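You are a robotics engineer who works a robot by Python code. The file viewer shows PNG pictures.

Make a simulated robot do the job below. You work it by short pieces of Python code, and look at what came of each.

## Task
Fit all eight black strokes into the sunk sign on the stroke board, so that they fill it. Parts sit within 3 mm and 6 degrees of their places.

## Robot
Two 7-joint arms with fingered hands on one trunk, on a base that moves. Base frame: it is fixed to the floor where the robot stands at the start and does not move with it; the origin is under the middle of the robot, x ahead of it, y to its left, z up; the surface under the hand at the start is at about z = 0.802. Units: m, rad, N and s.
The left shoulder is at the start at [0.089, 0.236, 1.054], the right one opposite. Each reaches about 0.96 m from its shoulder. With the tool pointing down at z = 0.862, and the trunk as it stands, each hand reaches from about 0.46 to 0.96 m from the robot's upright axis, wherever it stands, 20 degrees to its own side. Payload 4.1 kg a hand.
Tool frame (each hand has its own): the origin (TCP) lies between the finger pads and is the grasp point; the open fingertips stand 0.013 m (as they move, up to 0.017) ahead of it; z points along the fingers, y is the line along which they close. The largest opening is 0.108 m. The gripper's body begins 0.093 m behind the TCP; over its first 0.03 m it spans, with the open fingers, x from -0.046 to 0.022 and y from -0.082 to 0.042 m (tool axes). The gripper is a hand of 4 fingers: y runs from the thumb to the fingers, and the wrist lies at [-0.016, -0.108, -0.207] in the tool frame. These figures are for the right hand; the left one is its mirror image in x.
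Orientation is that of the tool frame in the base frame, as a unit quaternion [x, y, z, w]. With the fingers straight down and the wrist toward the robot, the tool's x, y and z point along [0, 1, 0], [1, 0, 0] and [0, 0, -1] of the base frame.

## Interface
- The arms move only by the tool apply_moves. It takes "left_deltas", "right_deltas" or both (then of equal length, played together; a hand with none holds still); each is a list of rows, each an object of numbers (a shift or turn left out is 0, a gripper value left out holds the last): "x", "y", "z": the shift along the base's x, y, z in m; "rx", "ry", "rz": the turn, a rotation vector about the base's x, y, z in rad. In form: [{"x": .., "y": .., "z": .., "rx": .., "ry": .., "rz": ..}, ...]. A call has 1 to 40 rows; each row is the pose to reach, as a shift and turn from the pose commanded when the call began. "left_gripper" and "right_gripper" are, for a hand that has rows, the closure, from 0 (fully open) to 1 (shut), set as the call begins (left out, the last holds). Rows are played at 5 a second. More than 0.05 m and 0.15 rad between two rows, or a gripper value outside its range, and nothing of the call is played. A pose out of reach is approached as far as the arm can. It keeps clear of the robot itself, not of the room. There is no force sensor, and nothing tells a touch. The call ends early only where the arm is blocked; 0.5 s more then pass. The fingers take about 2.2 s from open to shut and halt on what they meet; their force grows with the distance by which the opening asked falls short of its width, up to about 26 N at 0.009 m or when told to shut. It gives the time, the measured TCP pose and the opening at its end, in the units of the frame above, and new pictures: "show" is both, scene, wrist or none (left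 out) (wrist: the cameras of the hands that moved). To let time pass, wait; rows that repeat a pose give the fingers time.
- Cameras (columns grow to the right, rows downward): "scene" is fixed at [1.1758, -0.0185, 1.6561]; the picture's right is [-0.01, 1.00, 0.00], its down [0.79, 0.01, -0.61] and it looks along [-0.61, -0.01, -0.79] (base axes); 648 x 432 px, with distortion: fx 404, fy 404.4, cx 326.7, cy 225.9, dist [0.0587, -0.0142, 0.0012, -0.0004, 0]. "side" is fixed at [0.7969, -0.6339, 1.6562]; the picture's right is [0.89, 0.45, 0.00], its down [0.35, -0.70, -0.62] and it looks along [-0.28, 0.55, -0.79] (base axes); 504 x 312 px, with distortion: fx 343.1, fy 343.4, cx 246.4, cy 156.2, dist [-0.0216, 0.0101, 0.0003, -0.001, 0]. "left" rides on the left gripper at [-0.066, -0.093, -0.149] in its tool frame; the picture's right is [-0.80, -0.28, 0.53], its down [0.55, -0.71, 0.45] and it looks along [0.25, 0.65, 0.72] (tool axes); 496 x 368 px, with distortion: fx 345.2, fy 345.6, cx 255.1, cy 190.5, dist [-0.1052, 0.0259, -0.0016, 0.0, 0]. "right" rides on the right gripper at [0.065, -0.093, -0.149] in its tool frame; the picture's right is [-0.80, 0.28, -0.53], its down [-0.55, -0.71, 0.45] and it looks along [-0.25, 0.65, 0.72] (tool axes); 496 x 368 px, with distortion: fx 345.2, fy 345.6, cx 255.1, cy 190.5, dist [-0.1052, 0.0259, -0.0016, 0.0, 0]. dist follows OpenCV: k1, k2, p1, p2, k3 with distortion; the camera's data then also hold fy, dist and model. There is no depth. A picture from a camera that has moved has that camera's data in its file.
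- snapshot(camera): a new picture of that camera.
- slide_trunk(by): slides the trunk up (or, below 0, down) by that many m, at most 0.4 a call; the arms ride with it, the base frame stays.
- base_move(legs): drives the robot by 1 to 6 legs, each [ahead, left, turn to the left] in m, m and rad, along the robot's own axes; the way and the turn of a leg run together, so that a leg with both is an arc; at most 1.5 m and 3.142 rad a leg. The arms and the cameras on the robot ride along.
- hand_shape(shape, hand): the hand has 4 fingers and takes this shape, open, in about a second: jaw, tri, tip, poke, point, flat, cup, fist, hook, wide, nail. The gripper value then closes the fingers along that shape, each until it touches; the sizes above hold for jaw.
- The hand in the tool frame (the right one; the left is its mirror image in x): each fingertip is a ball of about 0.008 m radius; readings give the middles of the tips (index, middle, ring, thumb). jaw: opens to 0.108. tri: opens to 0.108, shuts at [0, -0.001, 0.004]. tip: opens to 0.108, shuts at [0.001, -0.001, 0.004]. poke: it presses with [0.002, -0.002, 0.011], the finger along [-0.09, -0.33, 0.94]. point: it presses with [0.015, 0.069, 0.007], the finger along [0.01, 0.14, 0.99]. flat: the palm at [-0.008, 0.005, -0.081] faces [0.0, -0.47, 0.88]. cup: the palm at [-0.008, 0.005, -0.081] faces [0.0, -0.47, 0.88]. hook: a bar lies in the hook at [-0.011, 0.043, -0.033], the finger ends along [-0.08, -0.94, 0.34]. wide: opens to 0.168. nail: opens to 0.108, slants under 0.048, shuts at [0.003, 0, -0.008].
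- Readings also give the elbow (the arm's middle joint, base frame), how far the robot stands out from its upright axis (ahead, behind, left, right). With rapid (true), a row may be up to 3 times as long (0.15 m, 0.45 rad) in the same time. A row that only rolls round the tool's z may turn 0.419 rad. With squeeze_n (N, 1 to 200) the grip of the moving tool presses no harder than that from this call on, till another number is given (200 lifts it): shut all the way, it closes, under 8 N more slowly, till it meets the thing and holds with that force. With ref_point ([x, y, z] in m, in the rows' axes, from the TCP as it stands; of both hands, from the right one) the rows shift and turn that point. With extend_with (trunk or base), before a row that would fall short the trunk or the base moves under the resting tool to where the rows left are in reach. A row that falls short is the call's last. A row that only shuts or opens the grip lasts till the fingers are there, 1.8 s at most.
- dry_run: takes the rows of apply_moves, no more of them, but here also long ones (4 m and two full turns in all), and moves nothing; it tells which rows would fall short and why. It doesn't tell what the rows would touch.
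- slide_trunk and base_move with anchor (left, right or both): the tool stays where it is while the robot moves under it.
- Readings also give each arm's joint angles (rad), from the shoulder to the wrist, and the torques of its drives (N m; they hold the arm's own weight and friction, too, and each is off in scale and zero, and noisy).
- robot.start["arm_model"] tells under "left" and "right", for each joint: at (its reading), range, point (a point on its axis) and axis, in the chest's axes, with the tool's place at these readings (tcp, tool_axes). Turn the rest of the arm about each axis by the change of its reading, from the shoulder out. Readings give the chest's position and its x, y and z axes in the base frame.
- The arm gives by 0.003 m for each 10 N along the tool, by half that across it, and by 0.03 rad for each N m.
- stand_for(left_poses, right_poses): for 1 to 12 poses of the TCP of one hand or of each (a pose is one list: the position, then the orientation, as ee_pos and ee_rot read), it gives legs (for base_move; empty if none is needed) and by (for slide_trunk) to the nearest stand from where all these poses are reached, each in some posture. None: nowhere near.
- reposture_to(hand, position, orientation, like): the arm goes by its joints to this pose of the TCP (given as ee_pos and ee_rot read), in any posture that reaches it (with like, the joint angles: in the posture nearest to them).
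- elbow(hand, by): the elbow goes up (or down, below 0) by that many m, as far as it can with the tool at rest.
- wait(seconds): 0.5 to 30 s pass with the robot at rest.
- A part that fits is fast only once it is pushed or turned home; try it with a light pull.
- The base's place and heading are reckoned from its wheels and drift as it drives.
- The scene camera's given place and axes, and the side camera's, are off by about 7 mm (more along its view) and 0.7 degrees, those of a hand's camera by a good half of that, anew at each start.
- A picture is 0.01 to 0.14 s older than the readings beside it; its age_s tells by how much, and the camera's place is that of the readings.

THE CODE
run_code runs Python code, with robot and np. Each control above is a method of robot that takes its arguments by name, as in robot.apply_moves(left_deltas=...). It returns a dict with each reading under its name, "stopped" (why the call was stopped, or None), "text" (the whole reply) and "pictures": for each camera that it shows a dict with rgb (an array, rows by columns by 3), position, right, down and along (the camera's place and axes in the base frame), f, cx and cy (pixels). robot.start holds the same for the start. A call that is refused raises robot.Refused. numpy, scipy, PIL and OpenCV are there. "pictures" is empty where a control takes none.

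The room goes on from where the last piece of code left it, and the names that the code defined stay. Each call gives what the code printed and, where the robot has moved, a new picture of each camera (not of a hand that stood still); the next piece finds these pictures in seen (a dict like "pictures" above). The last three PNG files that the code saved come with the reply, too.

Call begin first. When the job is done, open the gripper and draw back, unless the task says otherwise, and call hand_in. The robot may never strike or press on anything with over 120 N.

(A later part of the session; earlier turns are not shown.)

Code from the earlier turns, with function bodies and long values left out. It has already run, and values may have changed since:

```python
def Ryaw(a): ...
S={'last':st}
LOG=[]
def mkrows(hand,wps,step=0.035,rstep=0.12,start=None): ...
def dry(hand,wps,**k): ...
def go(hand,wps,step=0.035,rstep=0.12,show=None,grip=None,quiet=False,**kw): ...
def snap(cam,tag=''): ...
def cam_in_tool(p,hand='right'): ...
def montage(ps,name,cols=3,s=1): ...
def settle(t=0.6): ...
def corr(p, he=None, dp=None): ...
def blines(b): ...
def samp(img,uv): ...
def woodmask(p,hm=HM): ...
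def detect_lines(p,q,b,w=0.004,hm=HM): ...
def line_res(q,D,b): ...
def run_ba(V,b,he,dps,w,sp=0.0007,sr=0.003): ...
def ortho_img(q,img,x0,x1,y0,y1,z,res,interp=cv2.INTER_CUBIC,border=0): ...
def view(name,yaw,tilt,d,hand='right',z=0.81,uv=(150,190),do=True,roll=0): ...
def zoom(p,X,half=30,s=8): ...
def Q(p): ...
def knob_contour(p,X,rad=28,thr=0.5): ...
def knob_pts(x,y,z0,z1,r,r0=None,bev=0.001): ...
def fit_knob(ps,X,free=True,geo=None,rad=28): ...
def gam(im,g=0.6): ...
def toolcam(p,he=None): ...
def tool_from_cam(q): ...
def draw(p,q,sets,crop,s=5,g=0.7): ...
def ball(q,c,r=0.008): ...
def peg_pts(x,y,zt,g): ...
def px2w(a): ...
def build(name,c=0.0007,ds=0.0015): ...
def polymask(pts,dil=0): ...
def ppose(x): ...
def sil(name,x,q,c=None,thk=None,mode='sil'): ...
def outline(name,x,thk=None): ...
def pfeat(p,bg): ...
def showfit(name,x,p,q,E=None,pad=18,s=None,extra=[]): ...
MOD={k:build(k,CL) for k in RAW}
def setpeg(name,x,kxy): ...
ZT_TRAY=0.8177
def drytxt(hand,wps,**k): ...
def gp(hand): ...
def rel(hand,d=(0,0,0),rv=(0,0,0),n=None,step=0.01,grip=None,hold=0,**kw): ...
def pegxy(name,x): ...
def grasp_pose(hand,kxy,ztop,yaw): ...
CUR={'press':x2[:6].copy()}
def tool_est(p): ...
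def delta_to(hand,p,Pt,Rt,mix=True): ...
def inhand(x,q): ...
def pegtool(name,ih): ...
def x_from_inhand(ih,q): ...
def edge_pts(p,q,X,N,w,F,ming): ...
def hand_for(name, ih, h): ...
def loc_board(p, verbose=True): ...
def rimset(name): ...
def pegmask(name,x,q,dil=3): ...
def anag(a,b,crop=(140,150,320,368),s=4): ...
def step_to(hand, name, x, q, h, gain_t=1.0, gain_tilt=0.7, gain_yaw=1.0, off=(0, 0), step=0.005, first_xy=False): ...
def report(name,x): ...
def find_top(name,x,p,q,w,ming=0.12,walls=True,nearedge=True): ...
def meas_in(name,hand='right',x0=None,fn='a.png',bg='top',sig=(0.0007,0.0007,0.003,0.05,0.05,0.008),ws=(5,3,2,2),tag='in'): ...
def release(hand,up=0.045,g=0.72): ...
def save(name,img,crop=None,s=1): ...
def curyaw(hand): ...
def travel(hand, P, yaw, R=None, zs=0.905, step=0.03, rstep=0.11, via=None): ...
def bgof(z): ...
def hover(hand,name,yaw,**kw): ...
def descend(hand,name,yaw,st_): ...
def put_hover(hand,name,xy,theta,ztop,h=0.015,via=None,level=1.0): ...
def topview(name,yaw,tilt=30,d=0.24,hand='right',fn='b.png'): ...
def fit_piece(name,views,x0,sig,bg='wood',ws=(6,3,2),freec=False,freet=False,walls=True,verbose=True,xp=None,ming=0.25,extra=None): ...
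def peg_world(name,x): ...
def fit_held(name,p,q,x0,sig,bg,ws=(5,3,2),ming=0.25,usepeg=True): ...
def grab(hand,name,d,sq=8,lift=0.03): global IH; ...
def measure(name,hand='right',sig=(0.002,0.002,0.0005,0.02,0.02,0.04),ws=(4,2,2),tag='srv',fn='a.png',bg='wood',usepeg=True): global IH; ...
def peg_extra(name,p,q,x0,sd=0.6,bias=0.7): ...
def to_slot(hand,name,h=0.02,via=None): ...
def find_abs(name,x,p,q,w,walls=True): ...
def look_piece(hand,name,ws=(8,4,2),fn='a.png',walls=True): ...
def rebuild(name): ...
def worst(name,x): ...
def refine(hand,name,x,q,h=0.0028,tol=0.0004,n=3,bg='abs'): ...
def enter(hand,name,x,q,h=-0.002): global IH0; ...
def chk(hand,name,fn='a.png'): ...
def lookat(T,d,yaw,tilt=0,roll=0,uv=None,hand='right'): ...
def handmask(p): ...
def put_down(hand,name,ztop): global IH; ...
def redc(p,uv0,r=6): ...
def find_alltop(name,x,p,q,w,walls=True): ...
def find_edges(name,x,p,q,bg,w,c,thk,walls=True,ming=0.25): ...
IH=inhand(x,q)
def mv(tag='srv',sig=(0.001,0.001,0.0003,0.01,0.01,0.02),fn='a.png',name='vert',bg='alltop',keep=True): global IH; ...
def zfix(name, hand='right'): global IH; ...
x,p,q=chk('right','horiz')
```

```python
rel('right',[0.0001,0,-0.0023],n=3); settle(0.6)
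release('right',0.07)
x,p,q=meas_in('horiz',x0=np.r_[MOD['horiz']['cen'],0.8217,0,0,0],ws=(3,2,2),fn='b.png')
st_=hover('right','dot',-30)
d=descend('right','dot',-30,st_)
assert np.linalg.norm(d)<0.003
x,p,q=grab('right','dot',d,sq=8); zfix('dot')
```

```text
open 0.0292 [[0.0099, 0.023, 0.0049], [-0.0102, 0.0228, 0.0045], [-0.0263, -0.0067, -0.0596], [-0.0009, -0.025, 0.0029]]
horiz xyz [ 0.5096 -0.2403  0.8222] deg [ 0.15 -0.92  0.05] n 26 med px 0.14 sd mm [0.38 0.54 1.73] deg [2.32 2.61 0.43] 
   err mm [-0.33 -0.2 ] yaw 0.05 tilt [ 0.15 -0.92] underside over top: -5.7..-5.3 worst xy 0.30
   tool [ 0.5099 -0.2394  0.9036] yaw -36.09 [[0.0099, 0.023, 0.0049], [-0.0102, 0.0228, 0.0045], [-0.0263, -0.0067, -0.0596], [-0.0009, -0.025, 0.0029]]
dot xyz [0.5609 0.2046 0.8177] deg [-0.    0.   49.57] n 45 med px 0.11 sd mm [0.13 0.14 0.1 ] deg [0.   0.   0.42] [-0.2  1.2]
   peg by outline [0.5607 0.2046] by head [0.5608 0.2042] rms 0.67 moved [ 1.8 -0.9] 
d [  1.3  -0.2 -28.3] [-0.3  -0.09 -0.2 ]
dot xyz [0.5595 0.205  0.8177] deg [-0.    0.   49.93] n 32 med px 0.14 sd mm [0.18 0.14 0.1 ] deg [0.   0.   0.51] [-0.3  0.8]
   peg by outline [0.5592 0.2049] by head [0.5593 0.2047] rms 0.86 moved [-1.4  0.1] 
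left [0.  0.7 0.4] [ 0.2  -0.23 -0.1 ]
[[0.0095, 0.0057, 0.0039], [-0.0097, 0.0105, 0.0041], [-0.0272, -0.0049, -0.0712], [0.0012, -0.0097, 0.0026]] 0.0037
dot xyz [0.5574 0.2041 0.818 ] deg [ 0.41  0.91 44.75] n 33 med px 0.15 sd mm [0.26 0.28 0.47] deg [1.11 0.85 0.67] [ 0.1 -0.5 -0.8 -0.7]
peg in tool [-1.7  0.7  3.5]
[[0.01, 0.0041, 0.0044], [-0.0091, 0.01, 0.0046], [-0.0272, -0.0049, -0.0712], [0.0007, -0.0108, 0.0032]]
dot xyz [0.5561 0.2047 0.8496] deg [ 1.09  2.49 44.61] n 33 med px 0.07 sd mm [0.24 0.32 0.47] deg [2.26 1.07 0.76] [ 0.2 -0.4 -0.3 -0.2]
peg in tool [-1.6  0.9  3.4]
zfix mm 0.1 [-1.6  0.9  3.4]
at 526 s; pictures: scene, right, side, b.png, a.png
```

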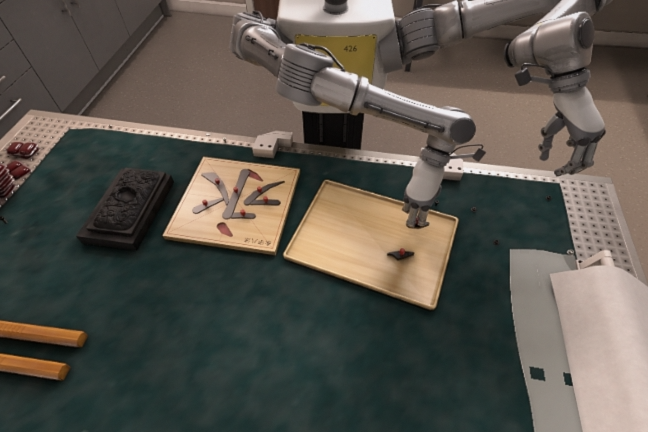

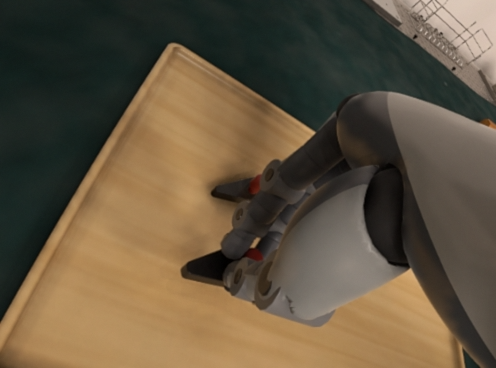

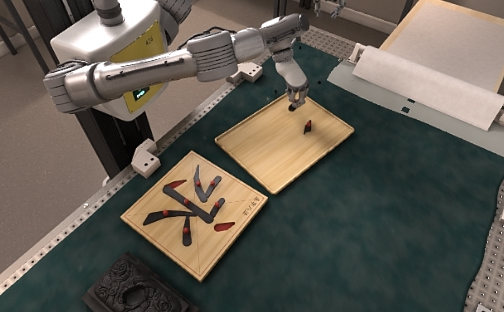

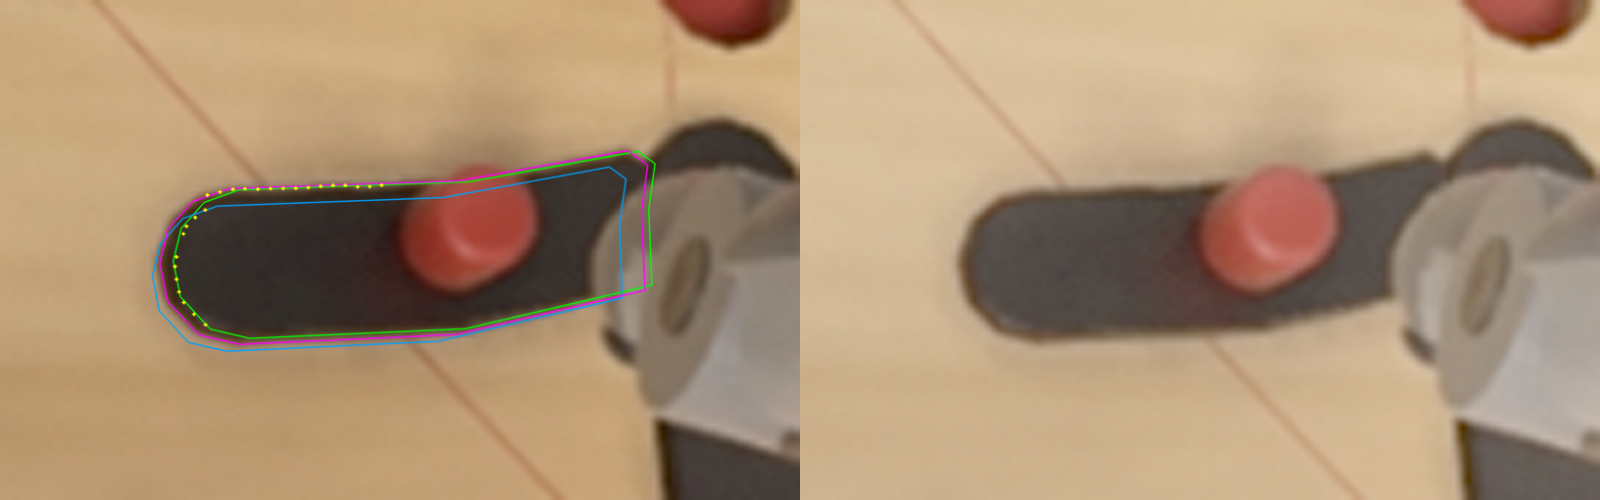

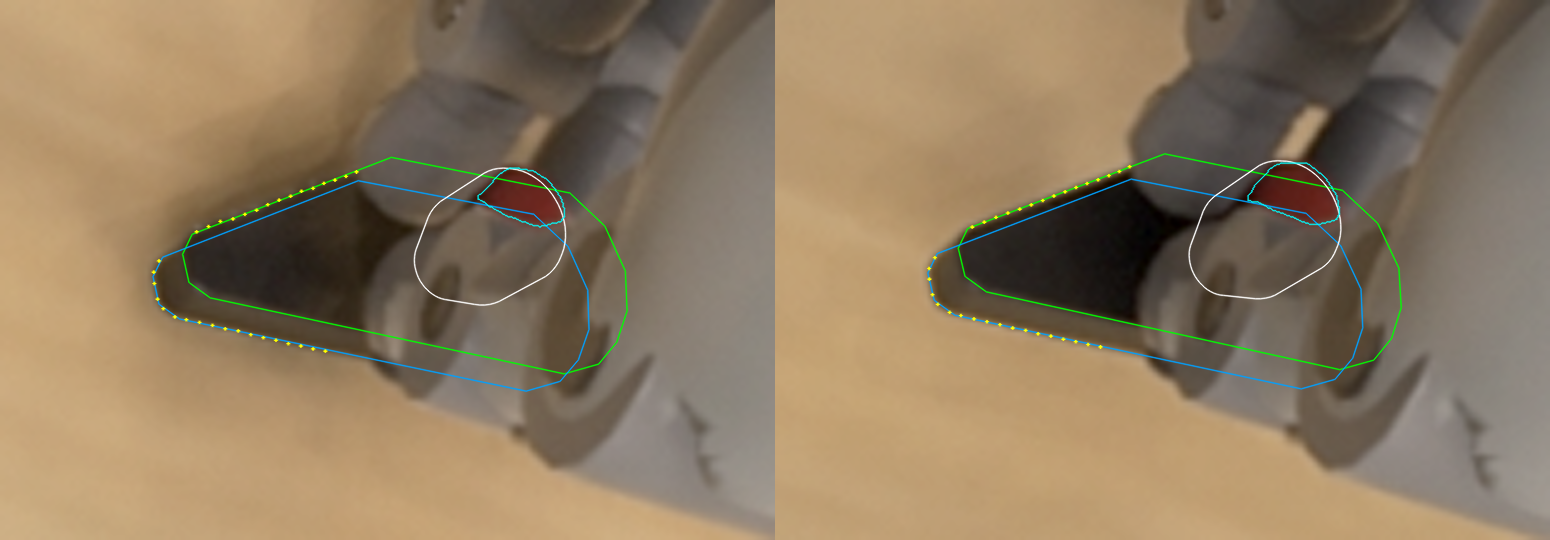

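```python
x,p,q=to_slot('right','dot',h=0.022)
```

```text
slot [ 0.554 -0.282  0.864] yaw -74.5
board fix [-0.  -0.8  0.6 -1.4  0.1 -0.6] n 65 [30 16  0  0  0  3  4 12] med mm 0.01 sd [0.06 0.16 0.2  1.32 1.08 0.67]
dot xyz [ 0.5527 -0.2839  0.8514] deg [ 1.1   0.01 -1.95] n 27 med px 0.09 sd mm [0.21 0.32 0.38] deg [1.42 1.54 0.78] [ 0.3 -0.8 -0.5 -0.1]
   err mm [-0.5  -0.55] yaw -1.95 tilt [1.1  0.01] underside over top: 23.4..24.2 worst xy 1.21
   peg in tool [-1.8  1.3  3.4]
at 534 s; pictures: scene, right, side, a.png
```

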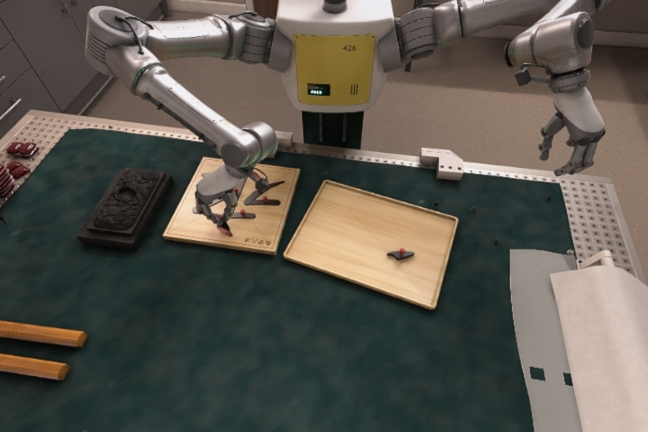

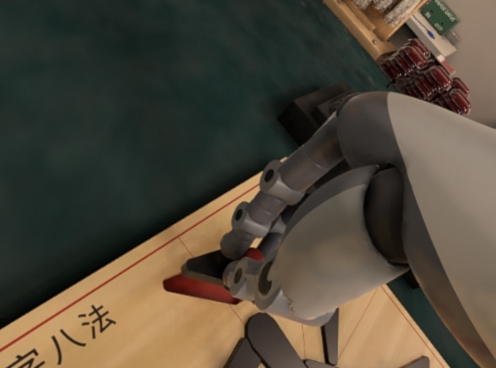

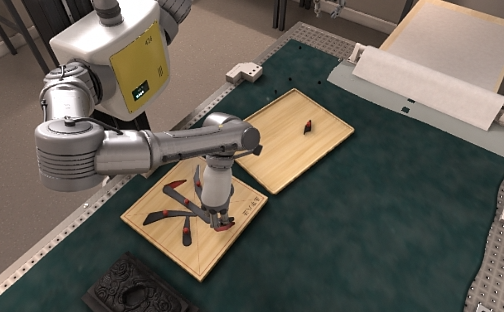

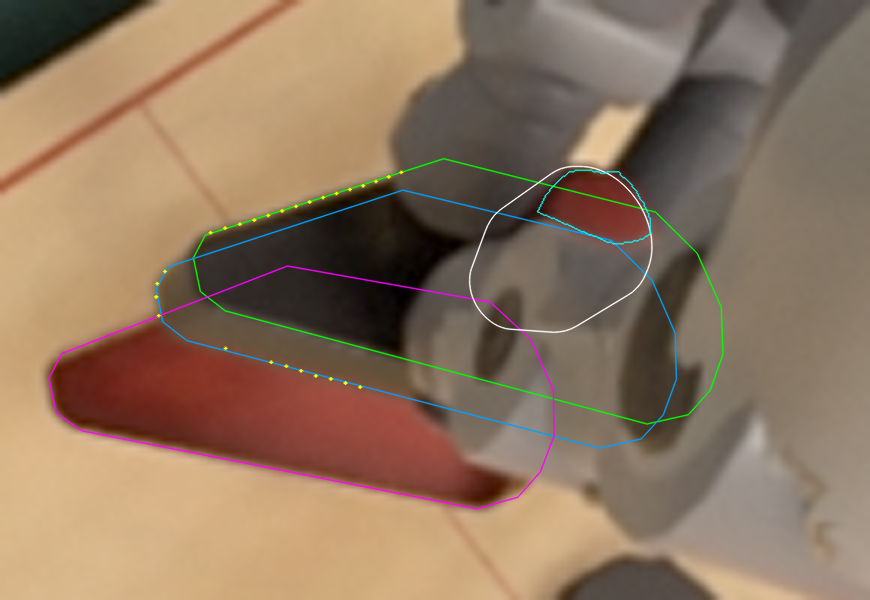

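```python
step_to('right','dot',x,q,0.005); settle(0.8)
x,p,q=measure('dot',fn='b.png',sig=(0.001,0.001,0.0003,0.012,0.012,0.03),ws=(2,1.5,1.25),bg='abs')
x,p,q=refine('right','dot',x,q,h=0.0027,n=4)
if worst('dot',x)<0.0006: x,p,q=enter('right','dot',x,q)
```

```text
step mm [  0.43   0.77 -18.76] deg [-0.77 -0.01  1.95]
board fix [-1.1  0.1  0.3  0.9 -1.  -0.1] n 56 [20 17  0  0  0  2  1 16] med mm 0.02 sd [0.06 0.22 0.21 1.17 1.08 0.83]
dot xyz [ 0.5538 -0.2819  0.832 ] deg [0.3  0.2  0.31] n 18 med px 0.10 sd mm [0.19 0.3  0.29] deg [0.67 0.65 0.62] [ 0.6 -0.3 -0.4 -0.1]
   err mm [0.6  1.44] yaw 0.31 tilt [0.3 0.2] underside over top: 4.2..4.4 worst xy 1.67
   peg in tool [-1.8  1.3  3.3]
step mm [-0.54 -1.28 -1.61] deg [-0.09 -0.06 -0.31]
board fix [-1.7  0.3  0.7  0.6 -0.6 -0.3] n 54 [21 14  0  0  0  2  1 16] med mm 0.01 sd [0.06 0.22 0.2  1.25 1.19 0.84]
dot xyz [ 0.5534 -0.2829  0.8311] deg [ 0.35 -0.18  0.36] n 32 med px 0.11 sd mm [0.19 0.25 0.28] deg [0.44 0.44 0.5 ] [ 0.5 -0.6 -0.7 -0.3]
   err mm [0.19 0.46] yaw 0.36 tilt [ 0.35 -0.18] underside over top: 3.3..3.7 worst xy 0.66
   peg in tool [-1.3  1.   3.3]
step mm [-0.15 -0.39 -0.76] deg [-0.11  0.05 -0.36]
board fix [-0.3  0.2 -0.1 -0.2  0.9 -0.5] n 52 [21 13  0  0  0  2  1 15] med mm 0.02 sd [0.06 0.22 0.2  1.25 1.23 0.85]
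dot xyz [ 0.5531 -0.283   0.8307] deg [ 0.41 -0.05  0.17] n 25 med px 0.14 sd mm [0.19 0.29 0.29] deg [0.45 0.44 0.58] [ 0.1 -0.9 -0.7 -0. ]
   err mm [-0.15  0.27] yaw 0.17 tilt [ 0.41 -0.05] underside over top: 2.9..3.2 worst xy 0.45
   peg in tool [-1.5  1.   3.2]
step mm [ 0.14 -0.22 -0.34] deg [-0.12  0.02 -0.17]
board fix [-0.9  0.7  0.7 -0.5  0.  -2.4] n 52 [20 13  0  0  0  2  1 16] med mm 0.02 sd [0.06 0.22 0.2  1.23 1.22 0.84]
dot xyz [ 0.5538 -0.2828  0.8304] deg [ 0.23  0.19 -0.04] n 32 med px 0.15 sd mm [0.19 0.26 0.28] deg [0.44 0.44 0.55] [ 0.  -1.  -0.8 -0.5]
   err mm [0.61 0.49] yaw -0.04 tilt [0.23 0.19] underside over top: 2.6..2.7 worst xy 0.79
   peg in tool [-1.4  0.7  3.1]
step mm [-0.56 -0.42  0.02] deg [-0.07 -0.06  0.04]
board fix [-2.4 -0.1 -0.3 -0.4  0.5 -0.1] n 53 [21 14  0  0  0  2  1 15] med mm 0.02 sd [0.06 0.22 0.2  1.23 1.19 0.85]
dot xyz [ 0.5526 -0.2836  0.8304] deg [ 0.32  0.22 -0.24] n 30 med px 0.08 sd mm [0.19 0.25 0.28] deg [0.44 0.44 0.5 ] [ 0.5 -0.6 -0.5 -0.4]
   err mm [-0.68 -0.26] yaw -0.24 tilt [0.32 0.22] underside over top: 2.6..2.8 worst xy 0.81
   peg in tool [-1.3  0.9  3. ]
at 542 s; pictures: scene, right, side, b.png
```

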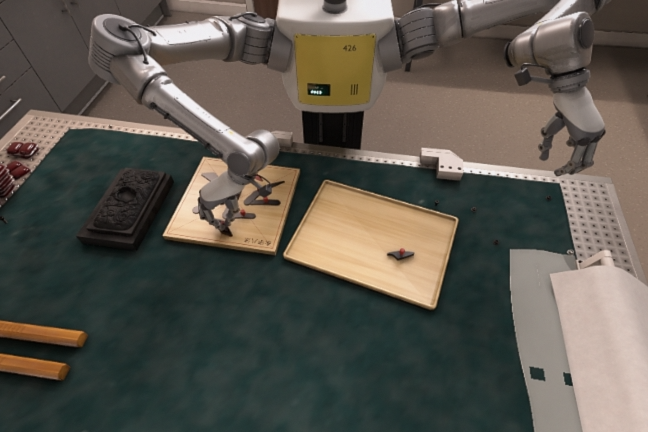

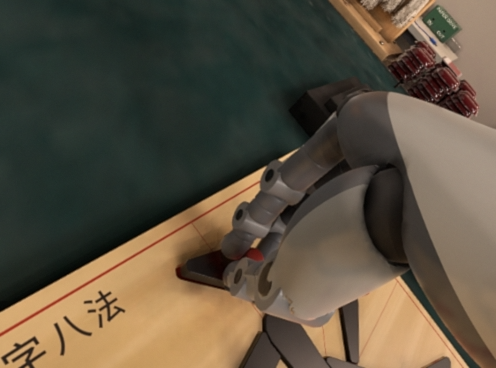

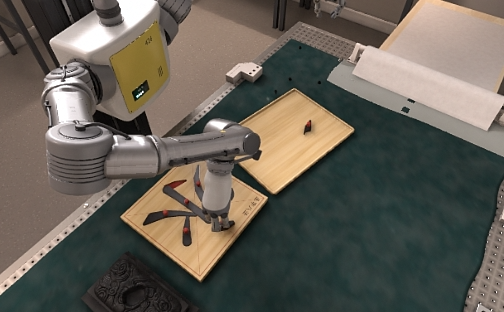

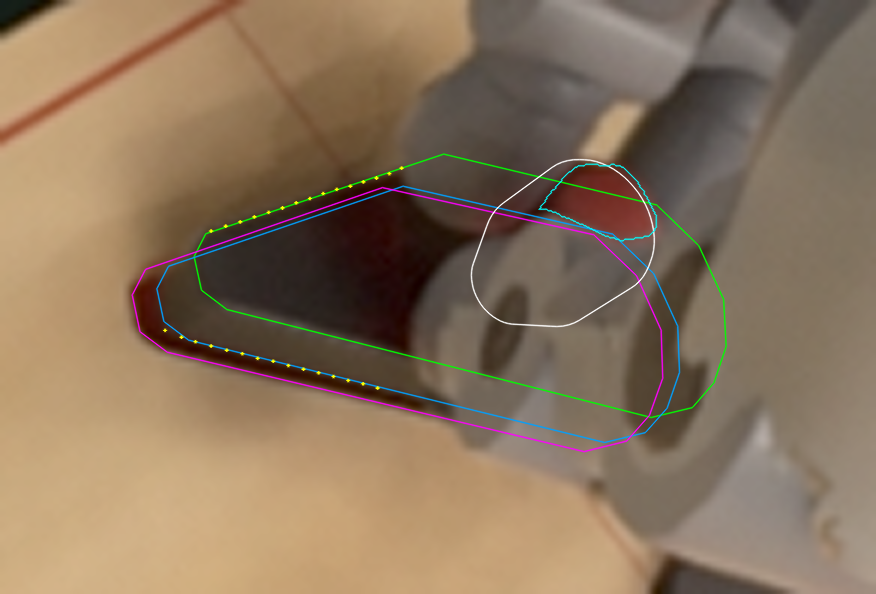

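```python
IH0=IH
rel('right',[0.0004,0.00015,-0.0012],n=1); rel('right',[0,0,-0.0033],n=4); settle(0.6)
x,p,q=chk('right','dot')
```

```text
if unmoved in the grip:
   err mm [ 0.3  -0.12] yaw -0.28 tilt [0.28 0.34] underside over top: -1.7..-1.4 worst xy 0.41
dot xyz [ 0.5524 -0.2835  0.8263] deg [1.18 2.21 0.27] n 14 med px 0.15 sd mm [0.3  0.7  0.78] deg [2.02 1.71 0.78] [-0.1 -0.8 -0.2  0.6]
   err mm [-0.85 -0.19] yaw 0.27 tilt [1.18 2.21] underside over top: -1.9..-0.6 worst xy 1.28
   tool [ 0.5543 -0.2819  0.8397] [[0.009, 0.005, 0.0036], [-0.0096, 0.009, 0.0042], [-0.0272, -0.0049, -0.0712], [0.002, -0.0108, 0.002]]
at 544 s; pictures: scene, right, side, a.png
```

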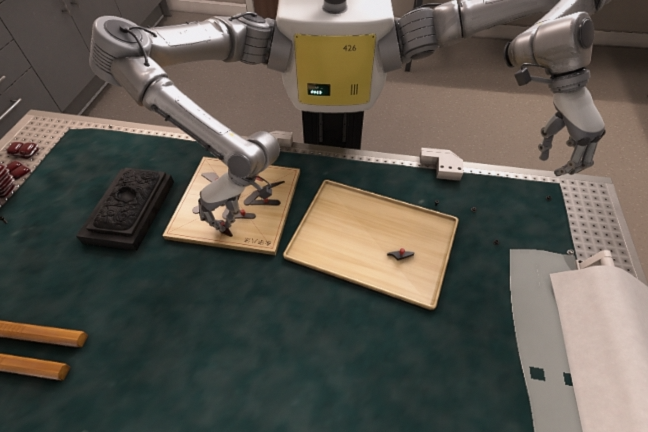

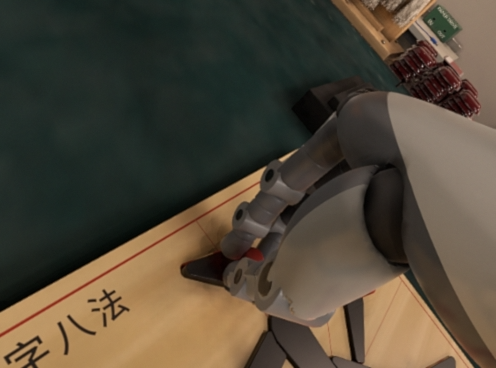

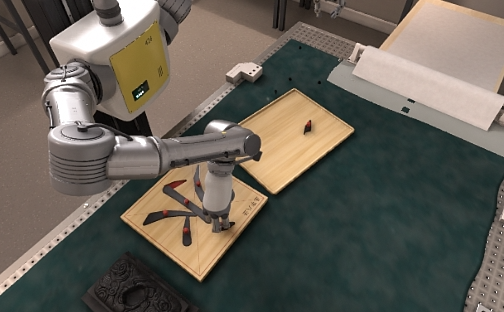

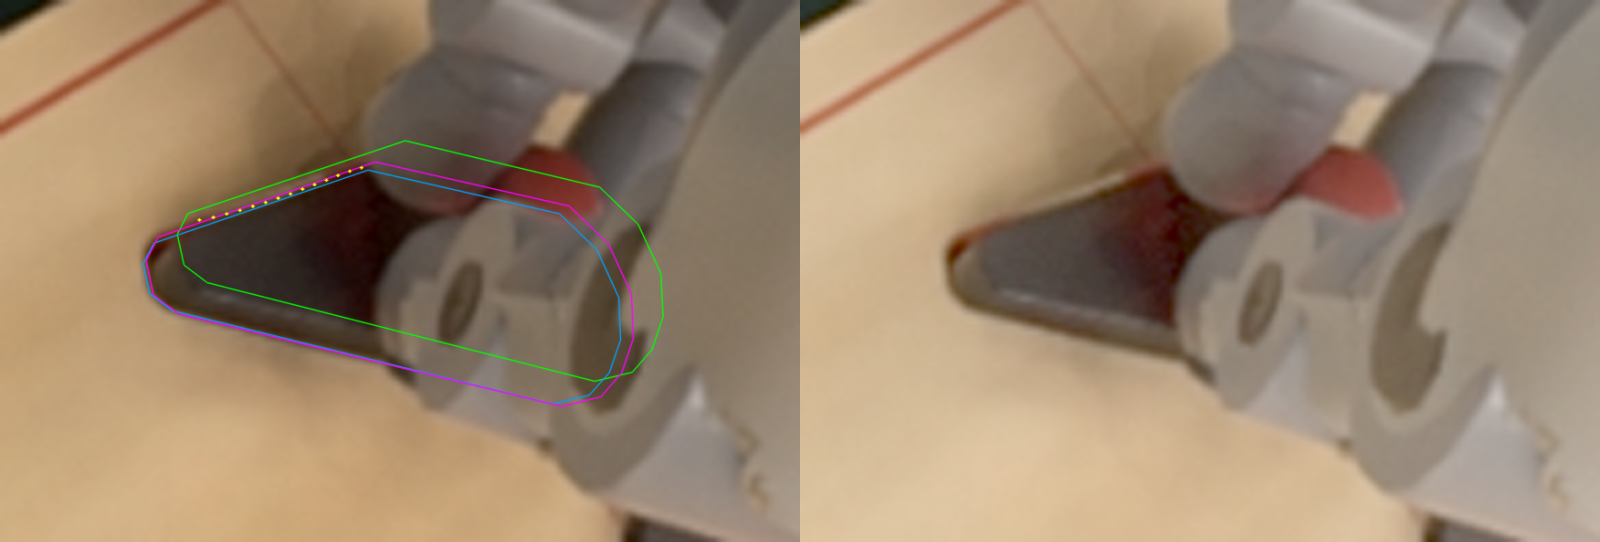

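```python
rel('right',[0.0007,-0.0001,0],n=2); rel('right',[0,0,-0.0015],n=3); settle(0.6)
x,p,q=chk('right','dot')
```

```text
if unmoved in the grip:
   err mm [ 0.48 -0.15] yaw -0.27 tilt [0.29 0.28] underside over top: -2.2..-2.0 worst xy 0.59
dot xyz [ 0.5524 -0.2835  0.8259] deg [1.28 2.02 0.18] n 14 med px 0.15 sd mm [0.3  0.7  0.78] deg [2.03 1.71 0.81] [-0.  -0.8 -0.4  0.7]
   err mm [-0.8  -0.23] yaw 0.18 tilt [1.28 2.02] underside over top: -2.4..-1.2 worst xy 1.16
   tool [ 0.5545 -0.282   0.8392] [[0.009, 0.005, 0.0036], [-0.0097, 0.0087, 0.0033], [-0.0272, -0.0049, -0.0712], [0.002, -0.0108, 0.002]]
at 547 s; pictures: scene, side, a.png
```

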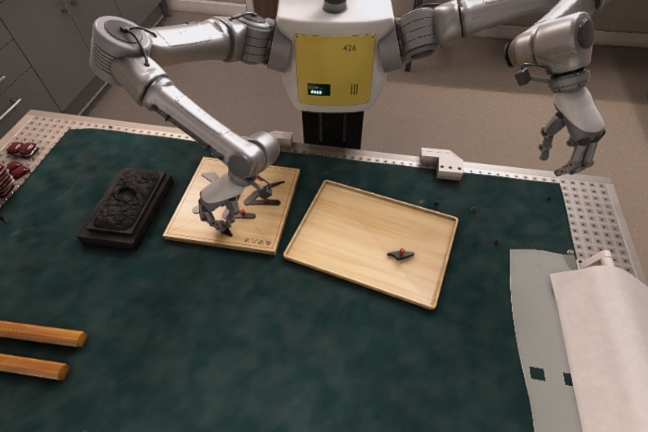

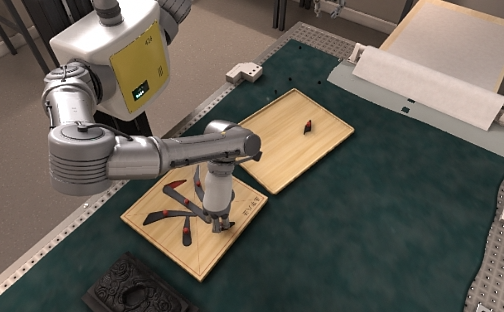

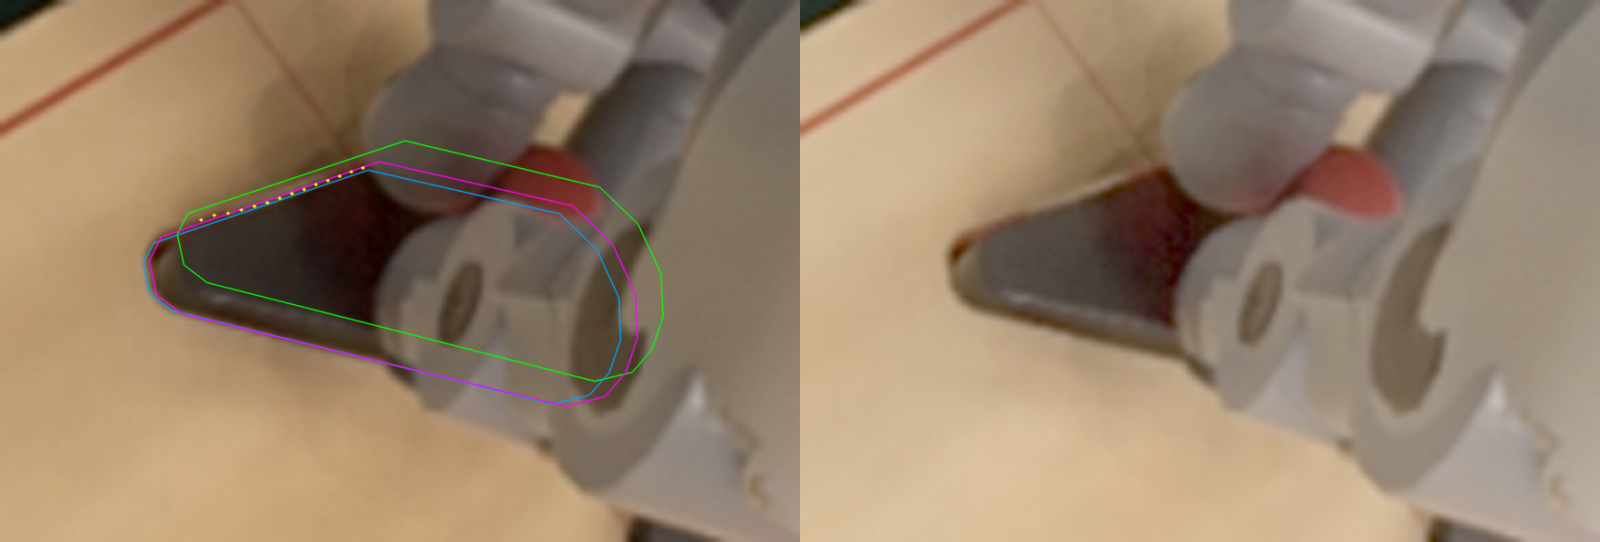

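```python
rel('right',[0,0,0.007],n=4); settle(0.7)
p=snap('right','srv'); q=loc_board(p); x0=x_from_inhand(IH0,q); report('dot',x0); print(S['last']['right_fingertips'])
x,E,sets=fit_held('dot',p,q,x0,(0.002,0.002,0.0005,0.06,0.06,0.04),'abs',(4,2,1.5,1.25)); report('dot',x)
montage([showfit('dot',x,p,q,E[0],pad=25,extra=[rimset('dot')]+sets),draw(p,q,[],(155,228,285,318),7,0.5)],'a.png',cols=2)
```

```text
board fix [ 0.1  0.1  0.1  0.7 -0.2 -1. ] n 57 [22 15  0  0  0  2  2 16] med mm 0.02 sd [0.05 0.19 0.2  1.2  1.12 0.78]
   err mm [ 0.09 -0.13] yaw -0.26 tilt [0.29 0.23] underside over top: 3.7..3.8 worst xy 0.25
[[0.009, 0.005, 0.0036], [-0.0103, 0.0098, 0.0037], [-0.0272, -0.0049, -0.0712], [0.002, -0.0108, 0.002]]
dot xyz [ 0.553  -0.2833  0.8315] deg [ 1.28  0.55 -0.24] n 30 med px 0.08 sd mm [0.22 0.4  0.48] deg [1.9  1.98 0.88] [ 0.5 -0.5 -0.5  0.2]
   err mm [-0.2  -0.03] yaw -0.24 tilt [1.28 0.55] underside over top: 3.4..4.2 worst xy 0.42
at 549 s; pictures: scene, right, side, a.png
```

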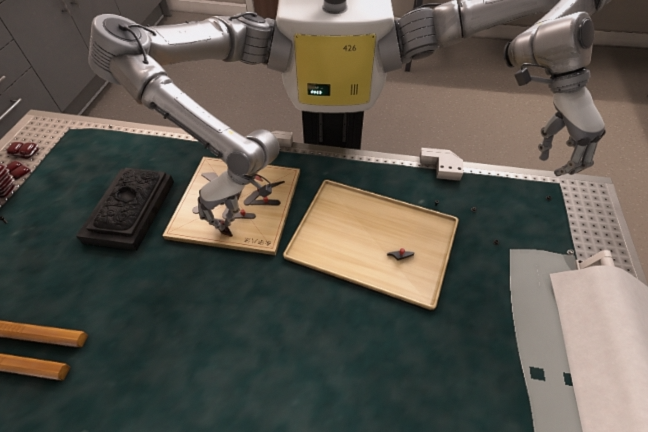

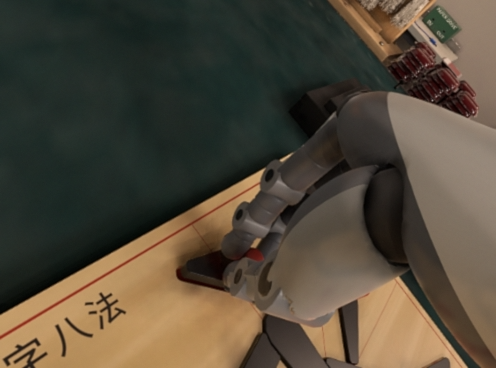

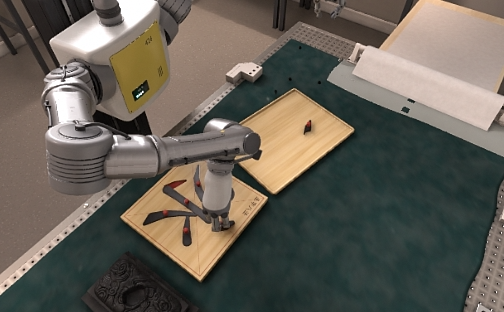

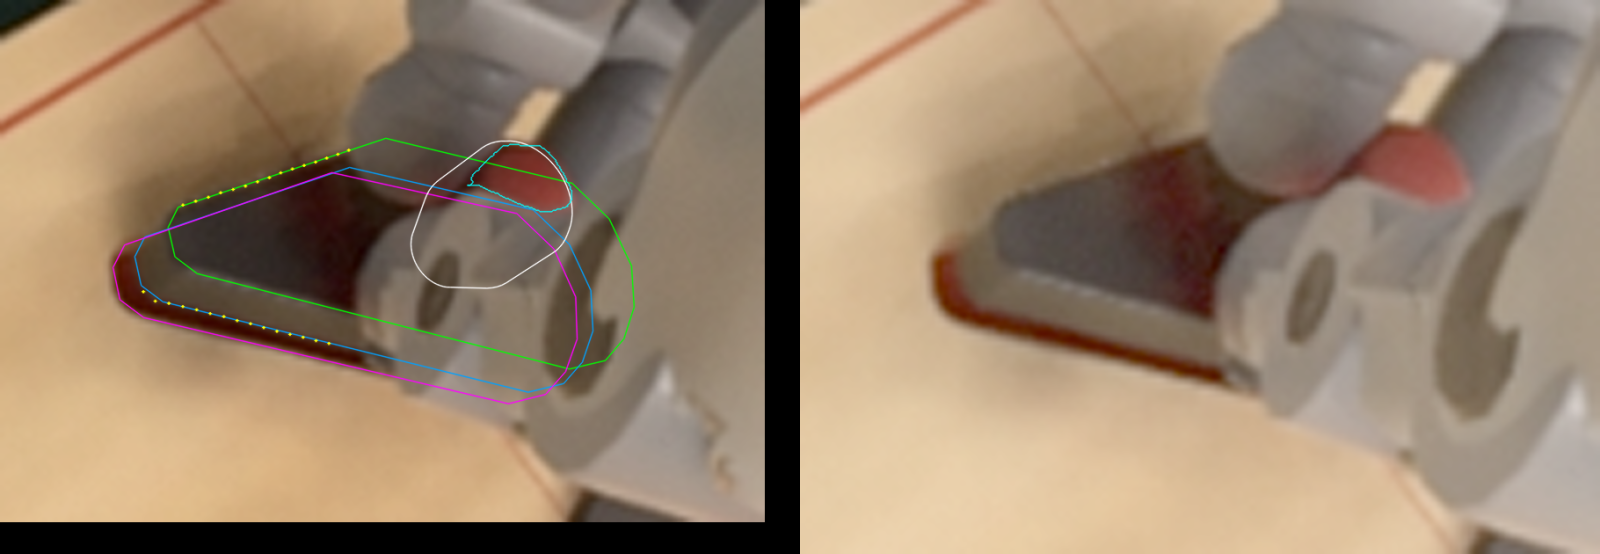

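```python
IH=inhand((x[:6]+x0)/2,q); x=(x[:6]+x0)/2
off=np.array([0.0003,-0.0004])
for i in range(4):
    step_to('right','dot',x,q,0.0013,gain_tilt=0.3,gain_t=0.6,gain_yaw=0.5,off=off); settle(0.6)
    x,p,q=measure('dot',fn='b.png',sig=(0.0006,0.0006,0.0002,0.008,0.008,0.01),ws=(2,1.25,1.0),bg='far')
    if np.linalg.norm(x[:2]-MOD['dot']['cen']-off)<0.0003: break
IH0=IH
rel('right',[0,0,-0.0032],n=4); settle(0.6)
x,p,q=chk('right','dot')
```

```text
step mm [ 0.18 -0.13 -2.48] deg [-0.24 -0.12  0.12]
board fix [-0.2  0.4 -0.5 -0.5  0.2 -0.8] n 47 [17 11  0  0  0  2  1 16] med mm 0.01 sd [0.06 0.23 0.21 1.26 1.33 0.87]
dot xyz [ 0.5538 -0.2838  0.8288] deg [ 0.81  0.42 -0.21] n 12 med px 0.06 sd mm [0.21 0.27 0.19] deg [0.45 0.45 0.45] [ 0.3 -0.4 -0.2  0.1]
   err mm [ 0.56 -0.5 ] yaw -0.21 tilt [0.81 0.42] underside over top: 0.9..1.3 worst xy 0.75
   peg in tool [-1.7  0.8  3. ]
if unmoved in the grip:
   err mm [ 0.42 -0.26] yaw -0.23 tilt [0.83 0.46] underside over top: -1.6..-1.1 worst xy 0.50
dot xyz [ 0.5536 -0.2836  0.8264] deg [ 1.01  0.67 -0.25] n 9 med px 0.08 sd mm [0.34 0.7  0.78] deg [2.07 1.72 0.81] [ 0.3 -0.4 -0.3  0.4]
   err mm [ 0.32 -0.3 ] yaw -0.25 tilt [1.01 0.67] underside over top: -1.6..-1.1 worst xy 0.41
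   tool [ 0.5549 -0.2821  0.8399] [[0.009, 0.005, 0.0036], [-0.0103, 0.0098, 0.0037], [-0.0272, -0.0049, -0.0712], [0.002, -0.0108, 0.002]]
at 552 s; pictures: scene, right, side, b.png, a.png
```

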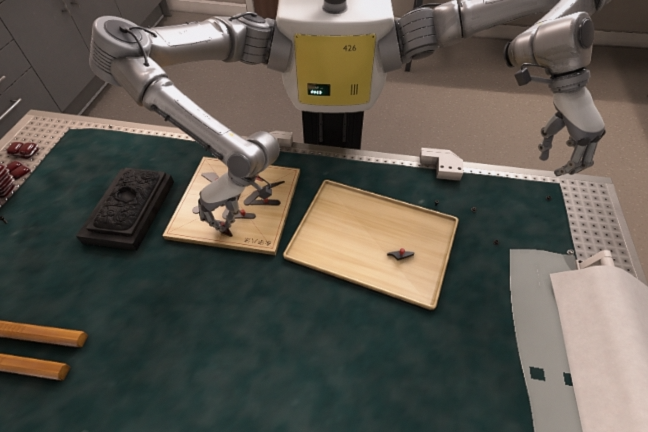

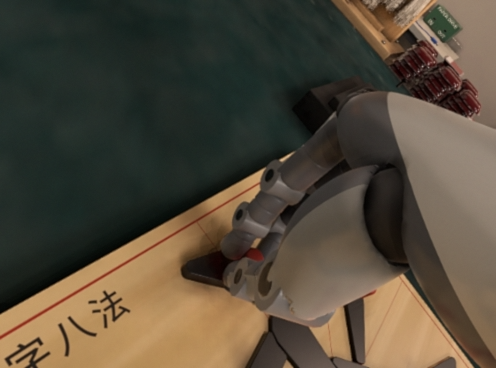

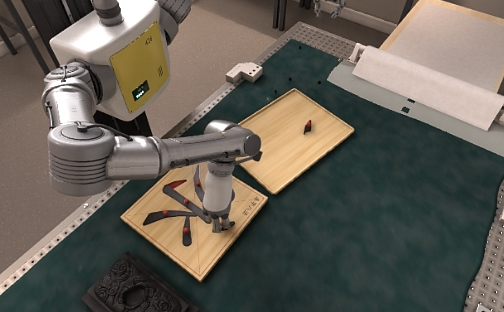

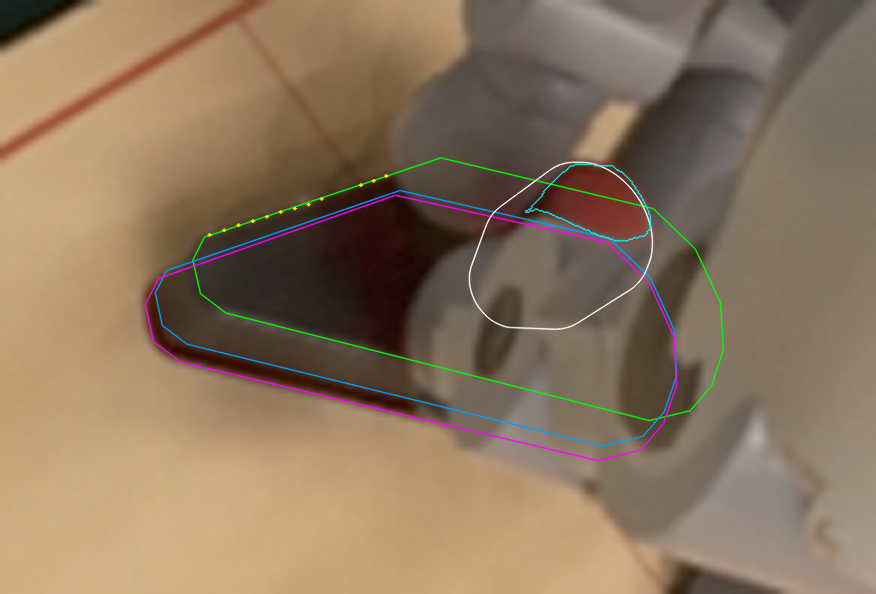

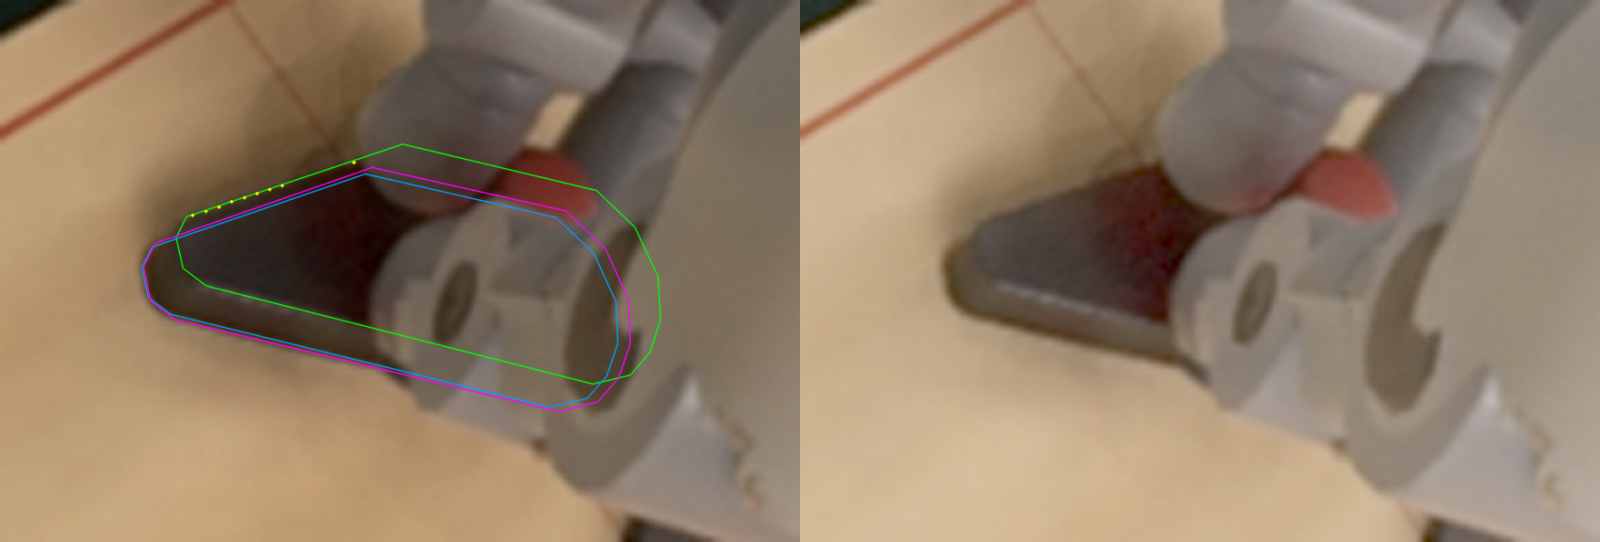

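```python
rel('right',[0,0,-0.0025],n=4); settle(0.6)
x,p,q=chk('right','dot')
```

```text
if unmoved in the grip:
   err mm [0.31 0.04] yaw -0.26 tilt [0.85 0.46] underside over top: -4.9..-4.4 worst xy 0.36
dot xyz [ 0.5537 -0.2833  0.8231] deg [ 0.72 -0.14 -0.48] n 14 med px 0.07 sd mm [0.29 0.7  0.77] deg [2.   1.7  0.71] [ 0.5 -0.3 -0.3  0.2]
   err mm [ 0.46 -0.04] yaw -0.48 tilt [ 0.72 -0.14] underside over top: -4.8..-4.2 worst xy 0.68
   tool [ 0.5548 -0.2818  0.8366] [[0.009, 0.005, 0.0036], [-0.0103, 0.0098, 0.0037], [-0.0272, -0.0049, -0.0712], [0.002, -0.0108, 0.002]]
at 554 s; pictures: scene, right, side, a.png
```

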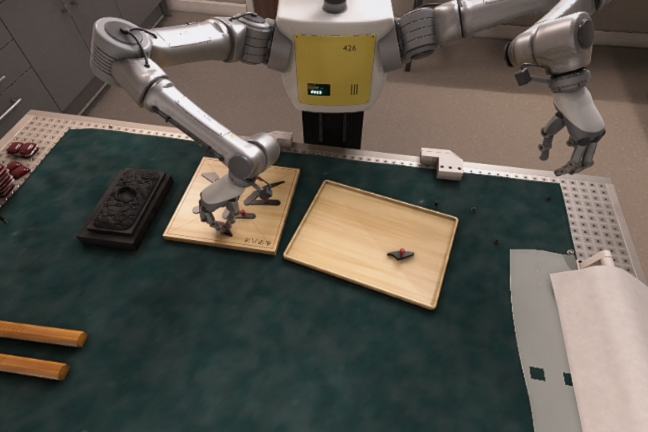

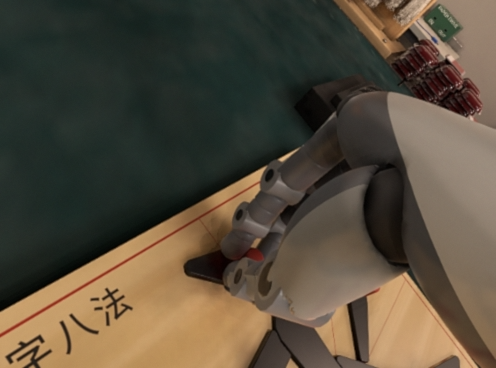

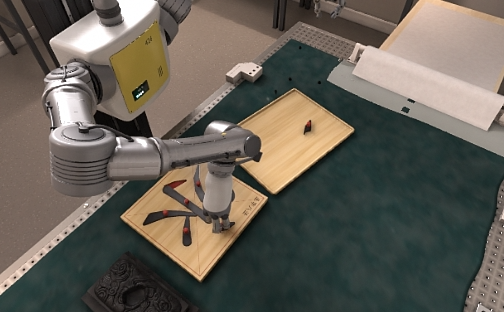

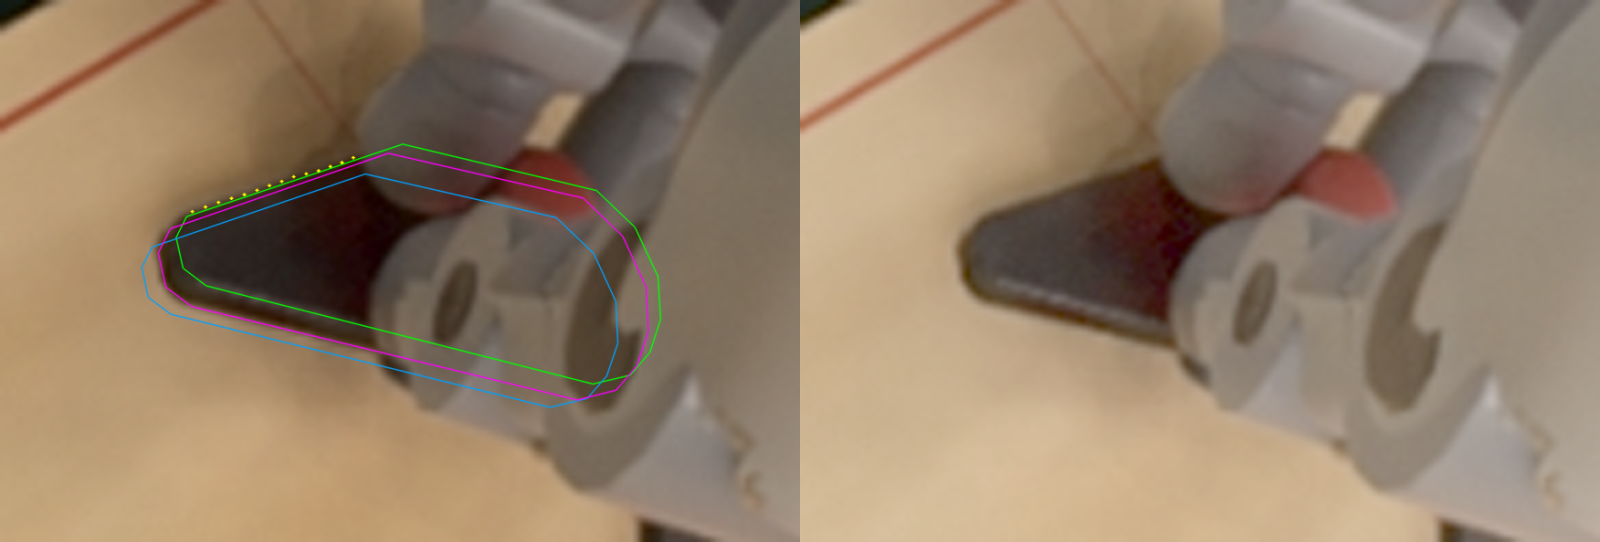

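```python
rel('right',[0,0,-0.0018],n=3); settle(0.6)
release('right',0.07)
x,p,q=meas_in('dot',x0=np.r_[MOD['dot']['cen'],0.8217,0,0,0],ws=(3,2,2),fn='b.png')
for y in (-30,-38,-48):
    Pg,Rg=grasp_pose('right',pegxy('hook',CUR['hook']),ZT_TRAY,y)
    print(y,drytxt('right',[(np.r_[Pg[:2],0.905],Rg),(Pg,None),(np.r_[Pg[:2],0.90],Rg),((0.363,-0.228,0.90),Ryaw(y-44)),((0.363,-0.228,0.833),None)]))
```

```text
open 0.0317 [[0.01, 0.0228, 0.0033], [-0.0092, 0.0221, 0.0042], [-0.0267, -0.0077, -0.0611], [-0.0019, -0.0226, 0.0032]]
dot xyz [ 0.5536 -0.2833  0.8222] deg [-0.78 -0.71 -0.08] n 51 med px 0.07 sd mm [0.2  0.6  1.43] deg [1.77 1.58 0.39] 
   err mm [0.32 0.04] yaw -0.08 tilt [-0.78 -0.71] underside over top: -5.7..-5.3 worst xy 0.46
   tool [ 0.554  -0.2824  0.9043] yaw -73.14 [[0.01, 0.0228, 0.0033], [-0.0092, 0.0221, 0.0042], [-0.0267, -0.0077, -0.0611], [-0.0019, -0.0226, 0.0032]]
-30 every row is in reach
-38 every row is in reach
-48 every row is in reach
at 561 s; pictures: scene, right, side, b.png
```

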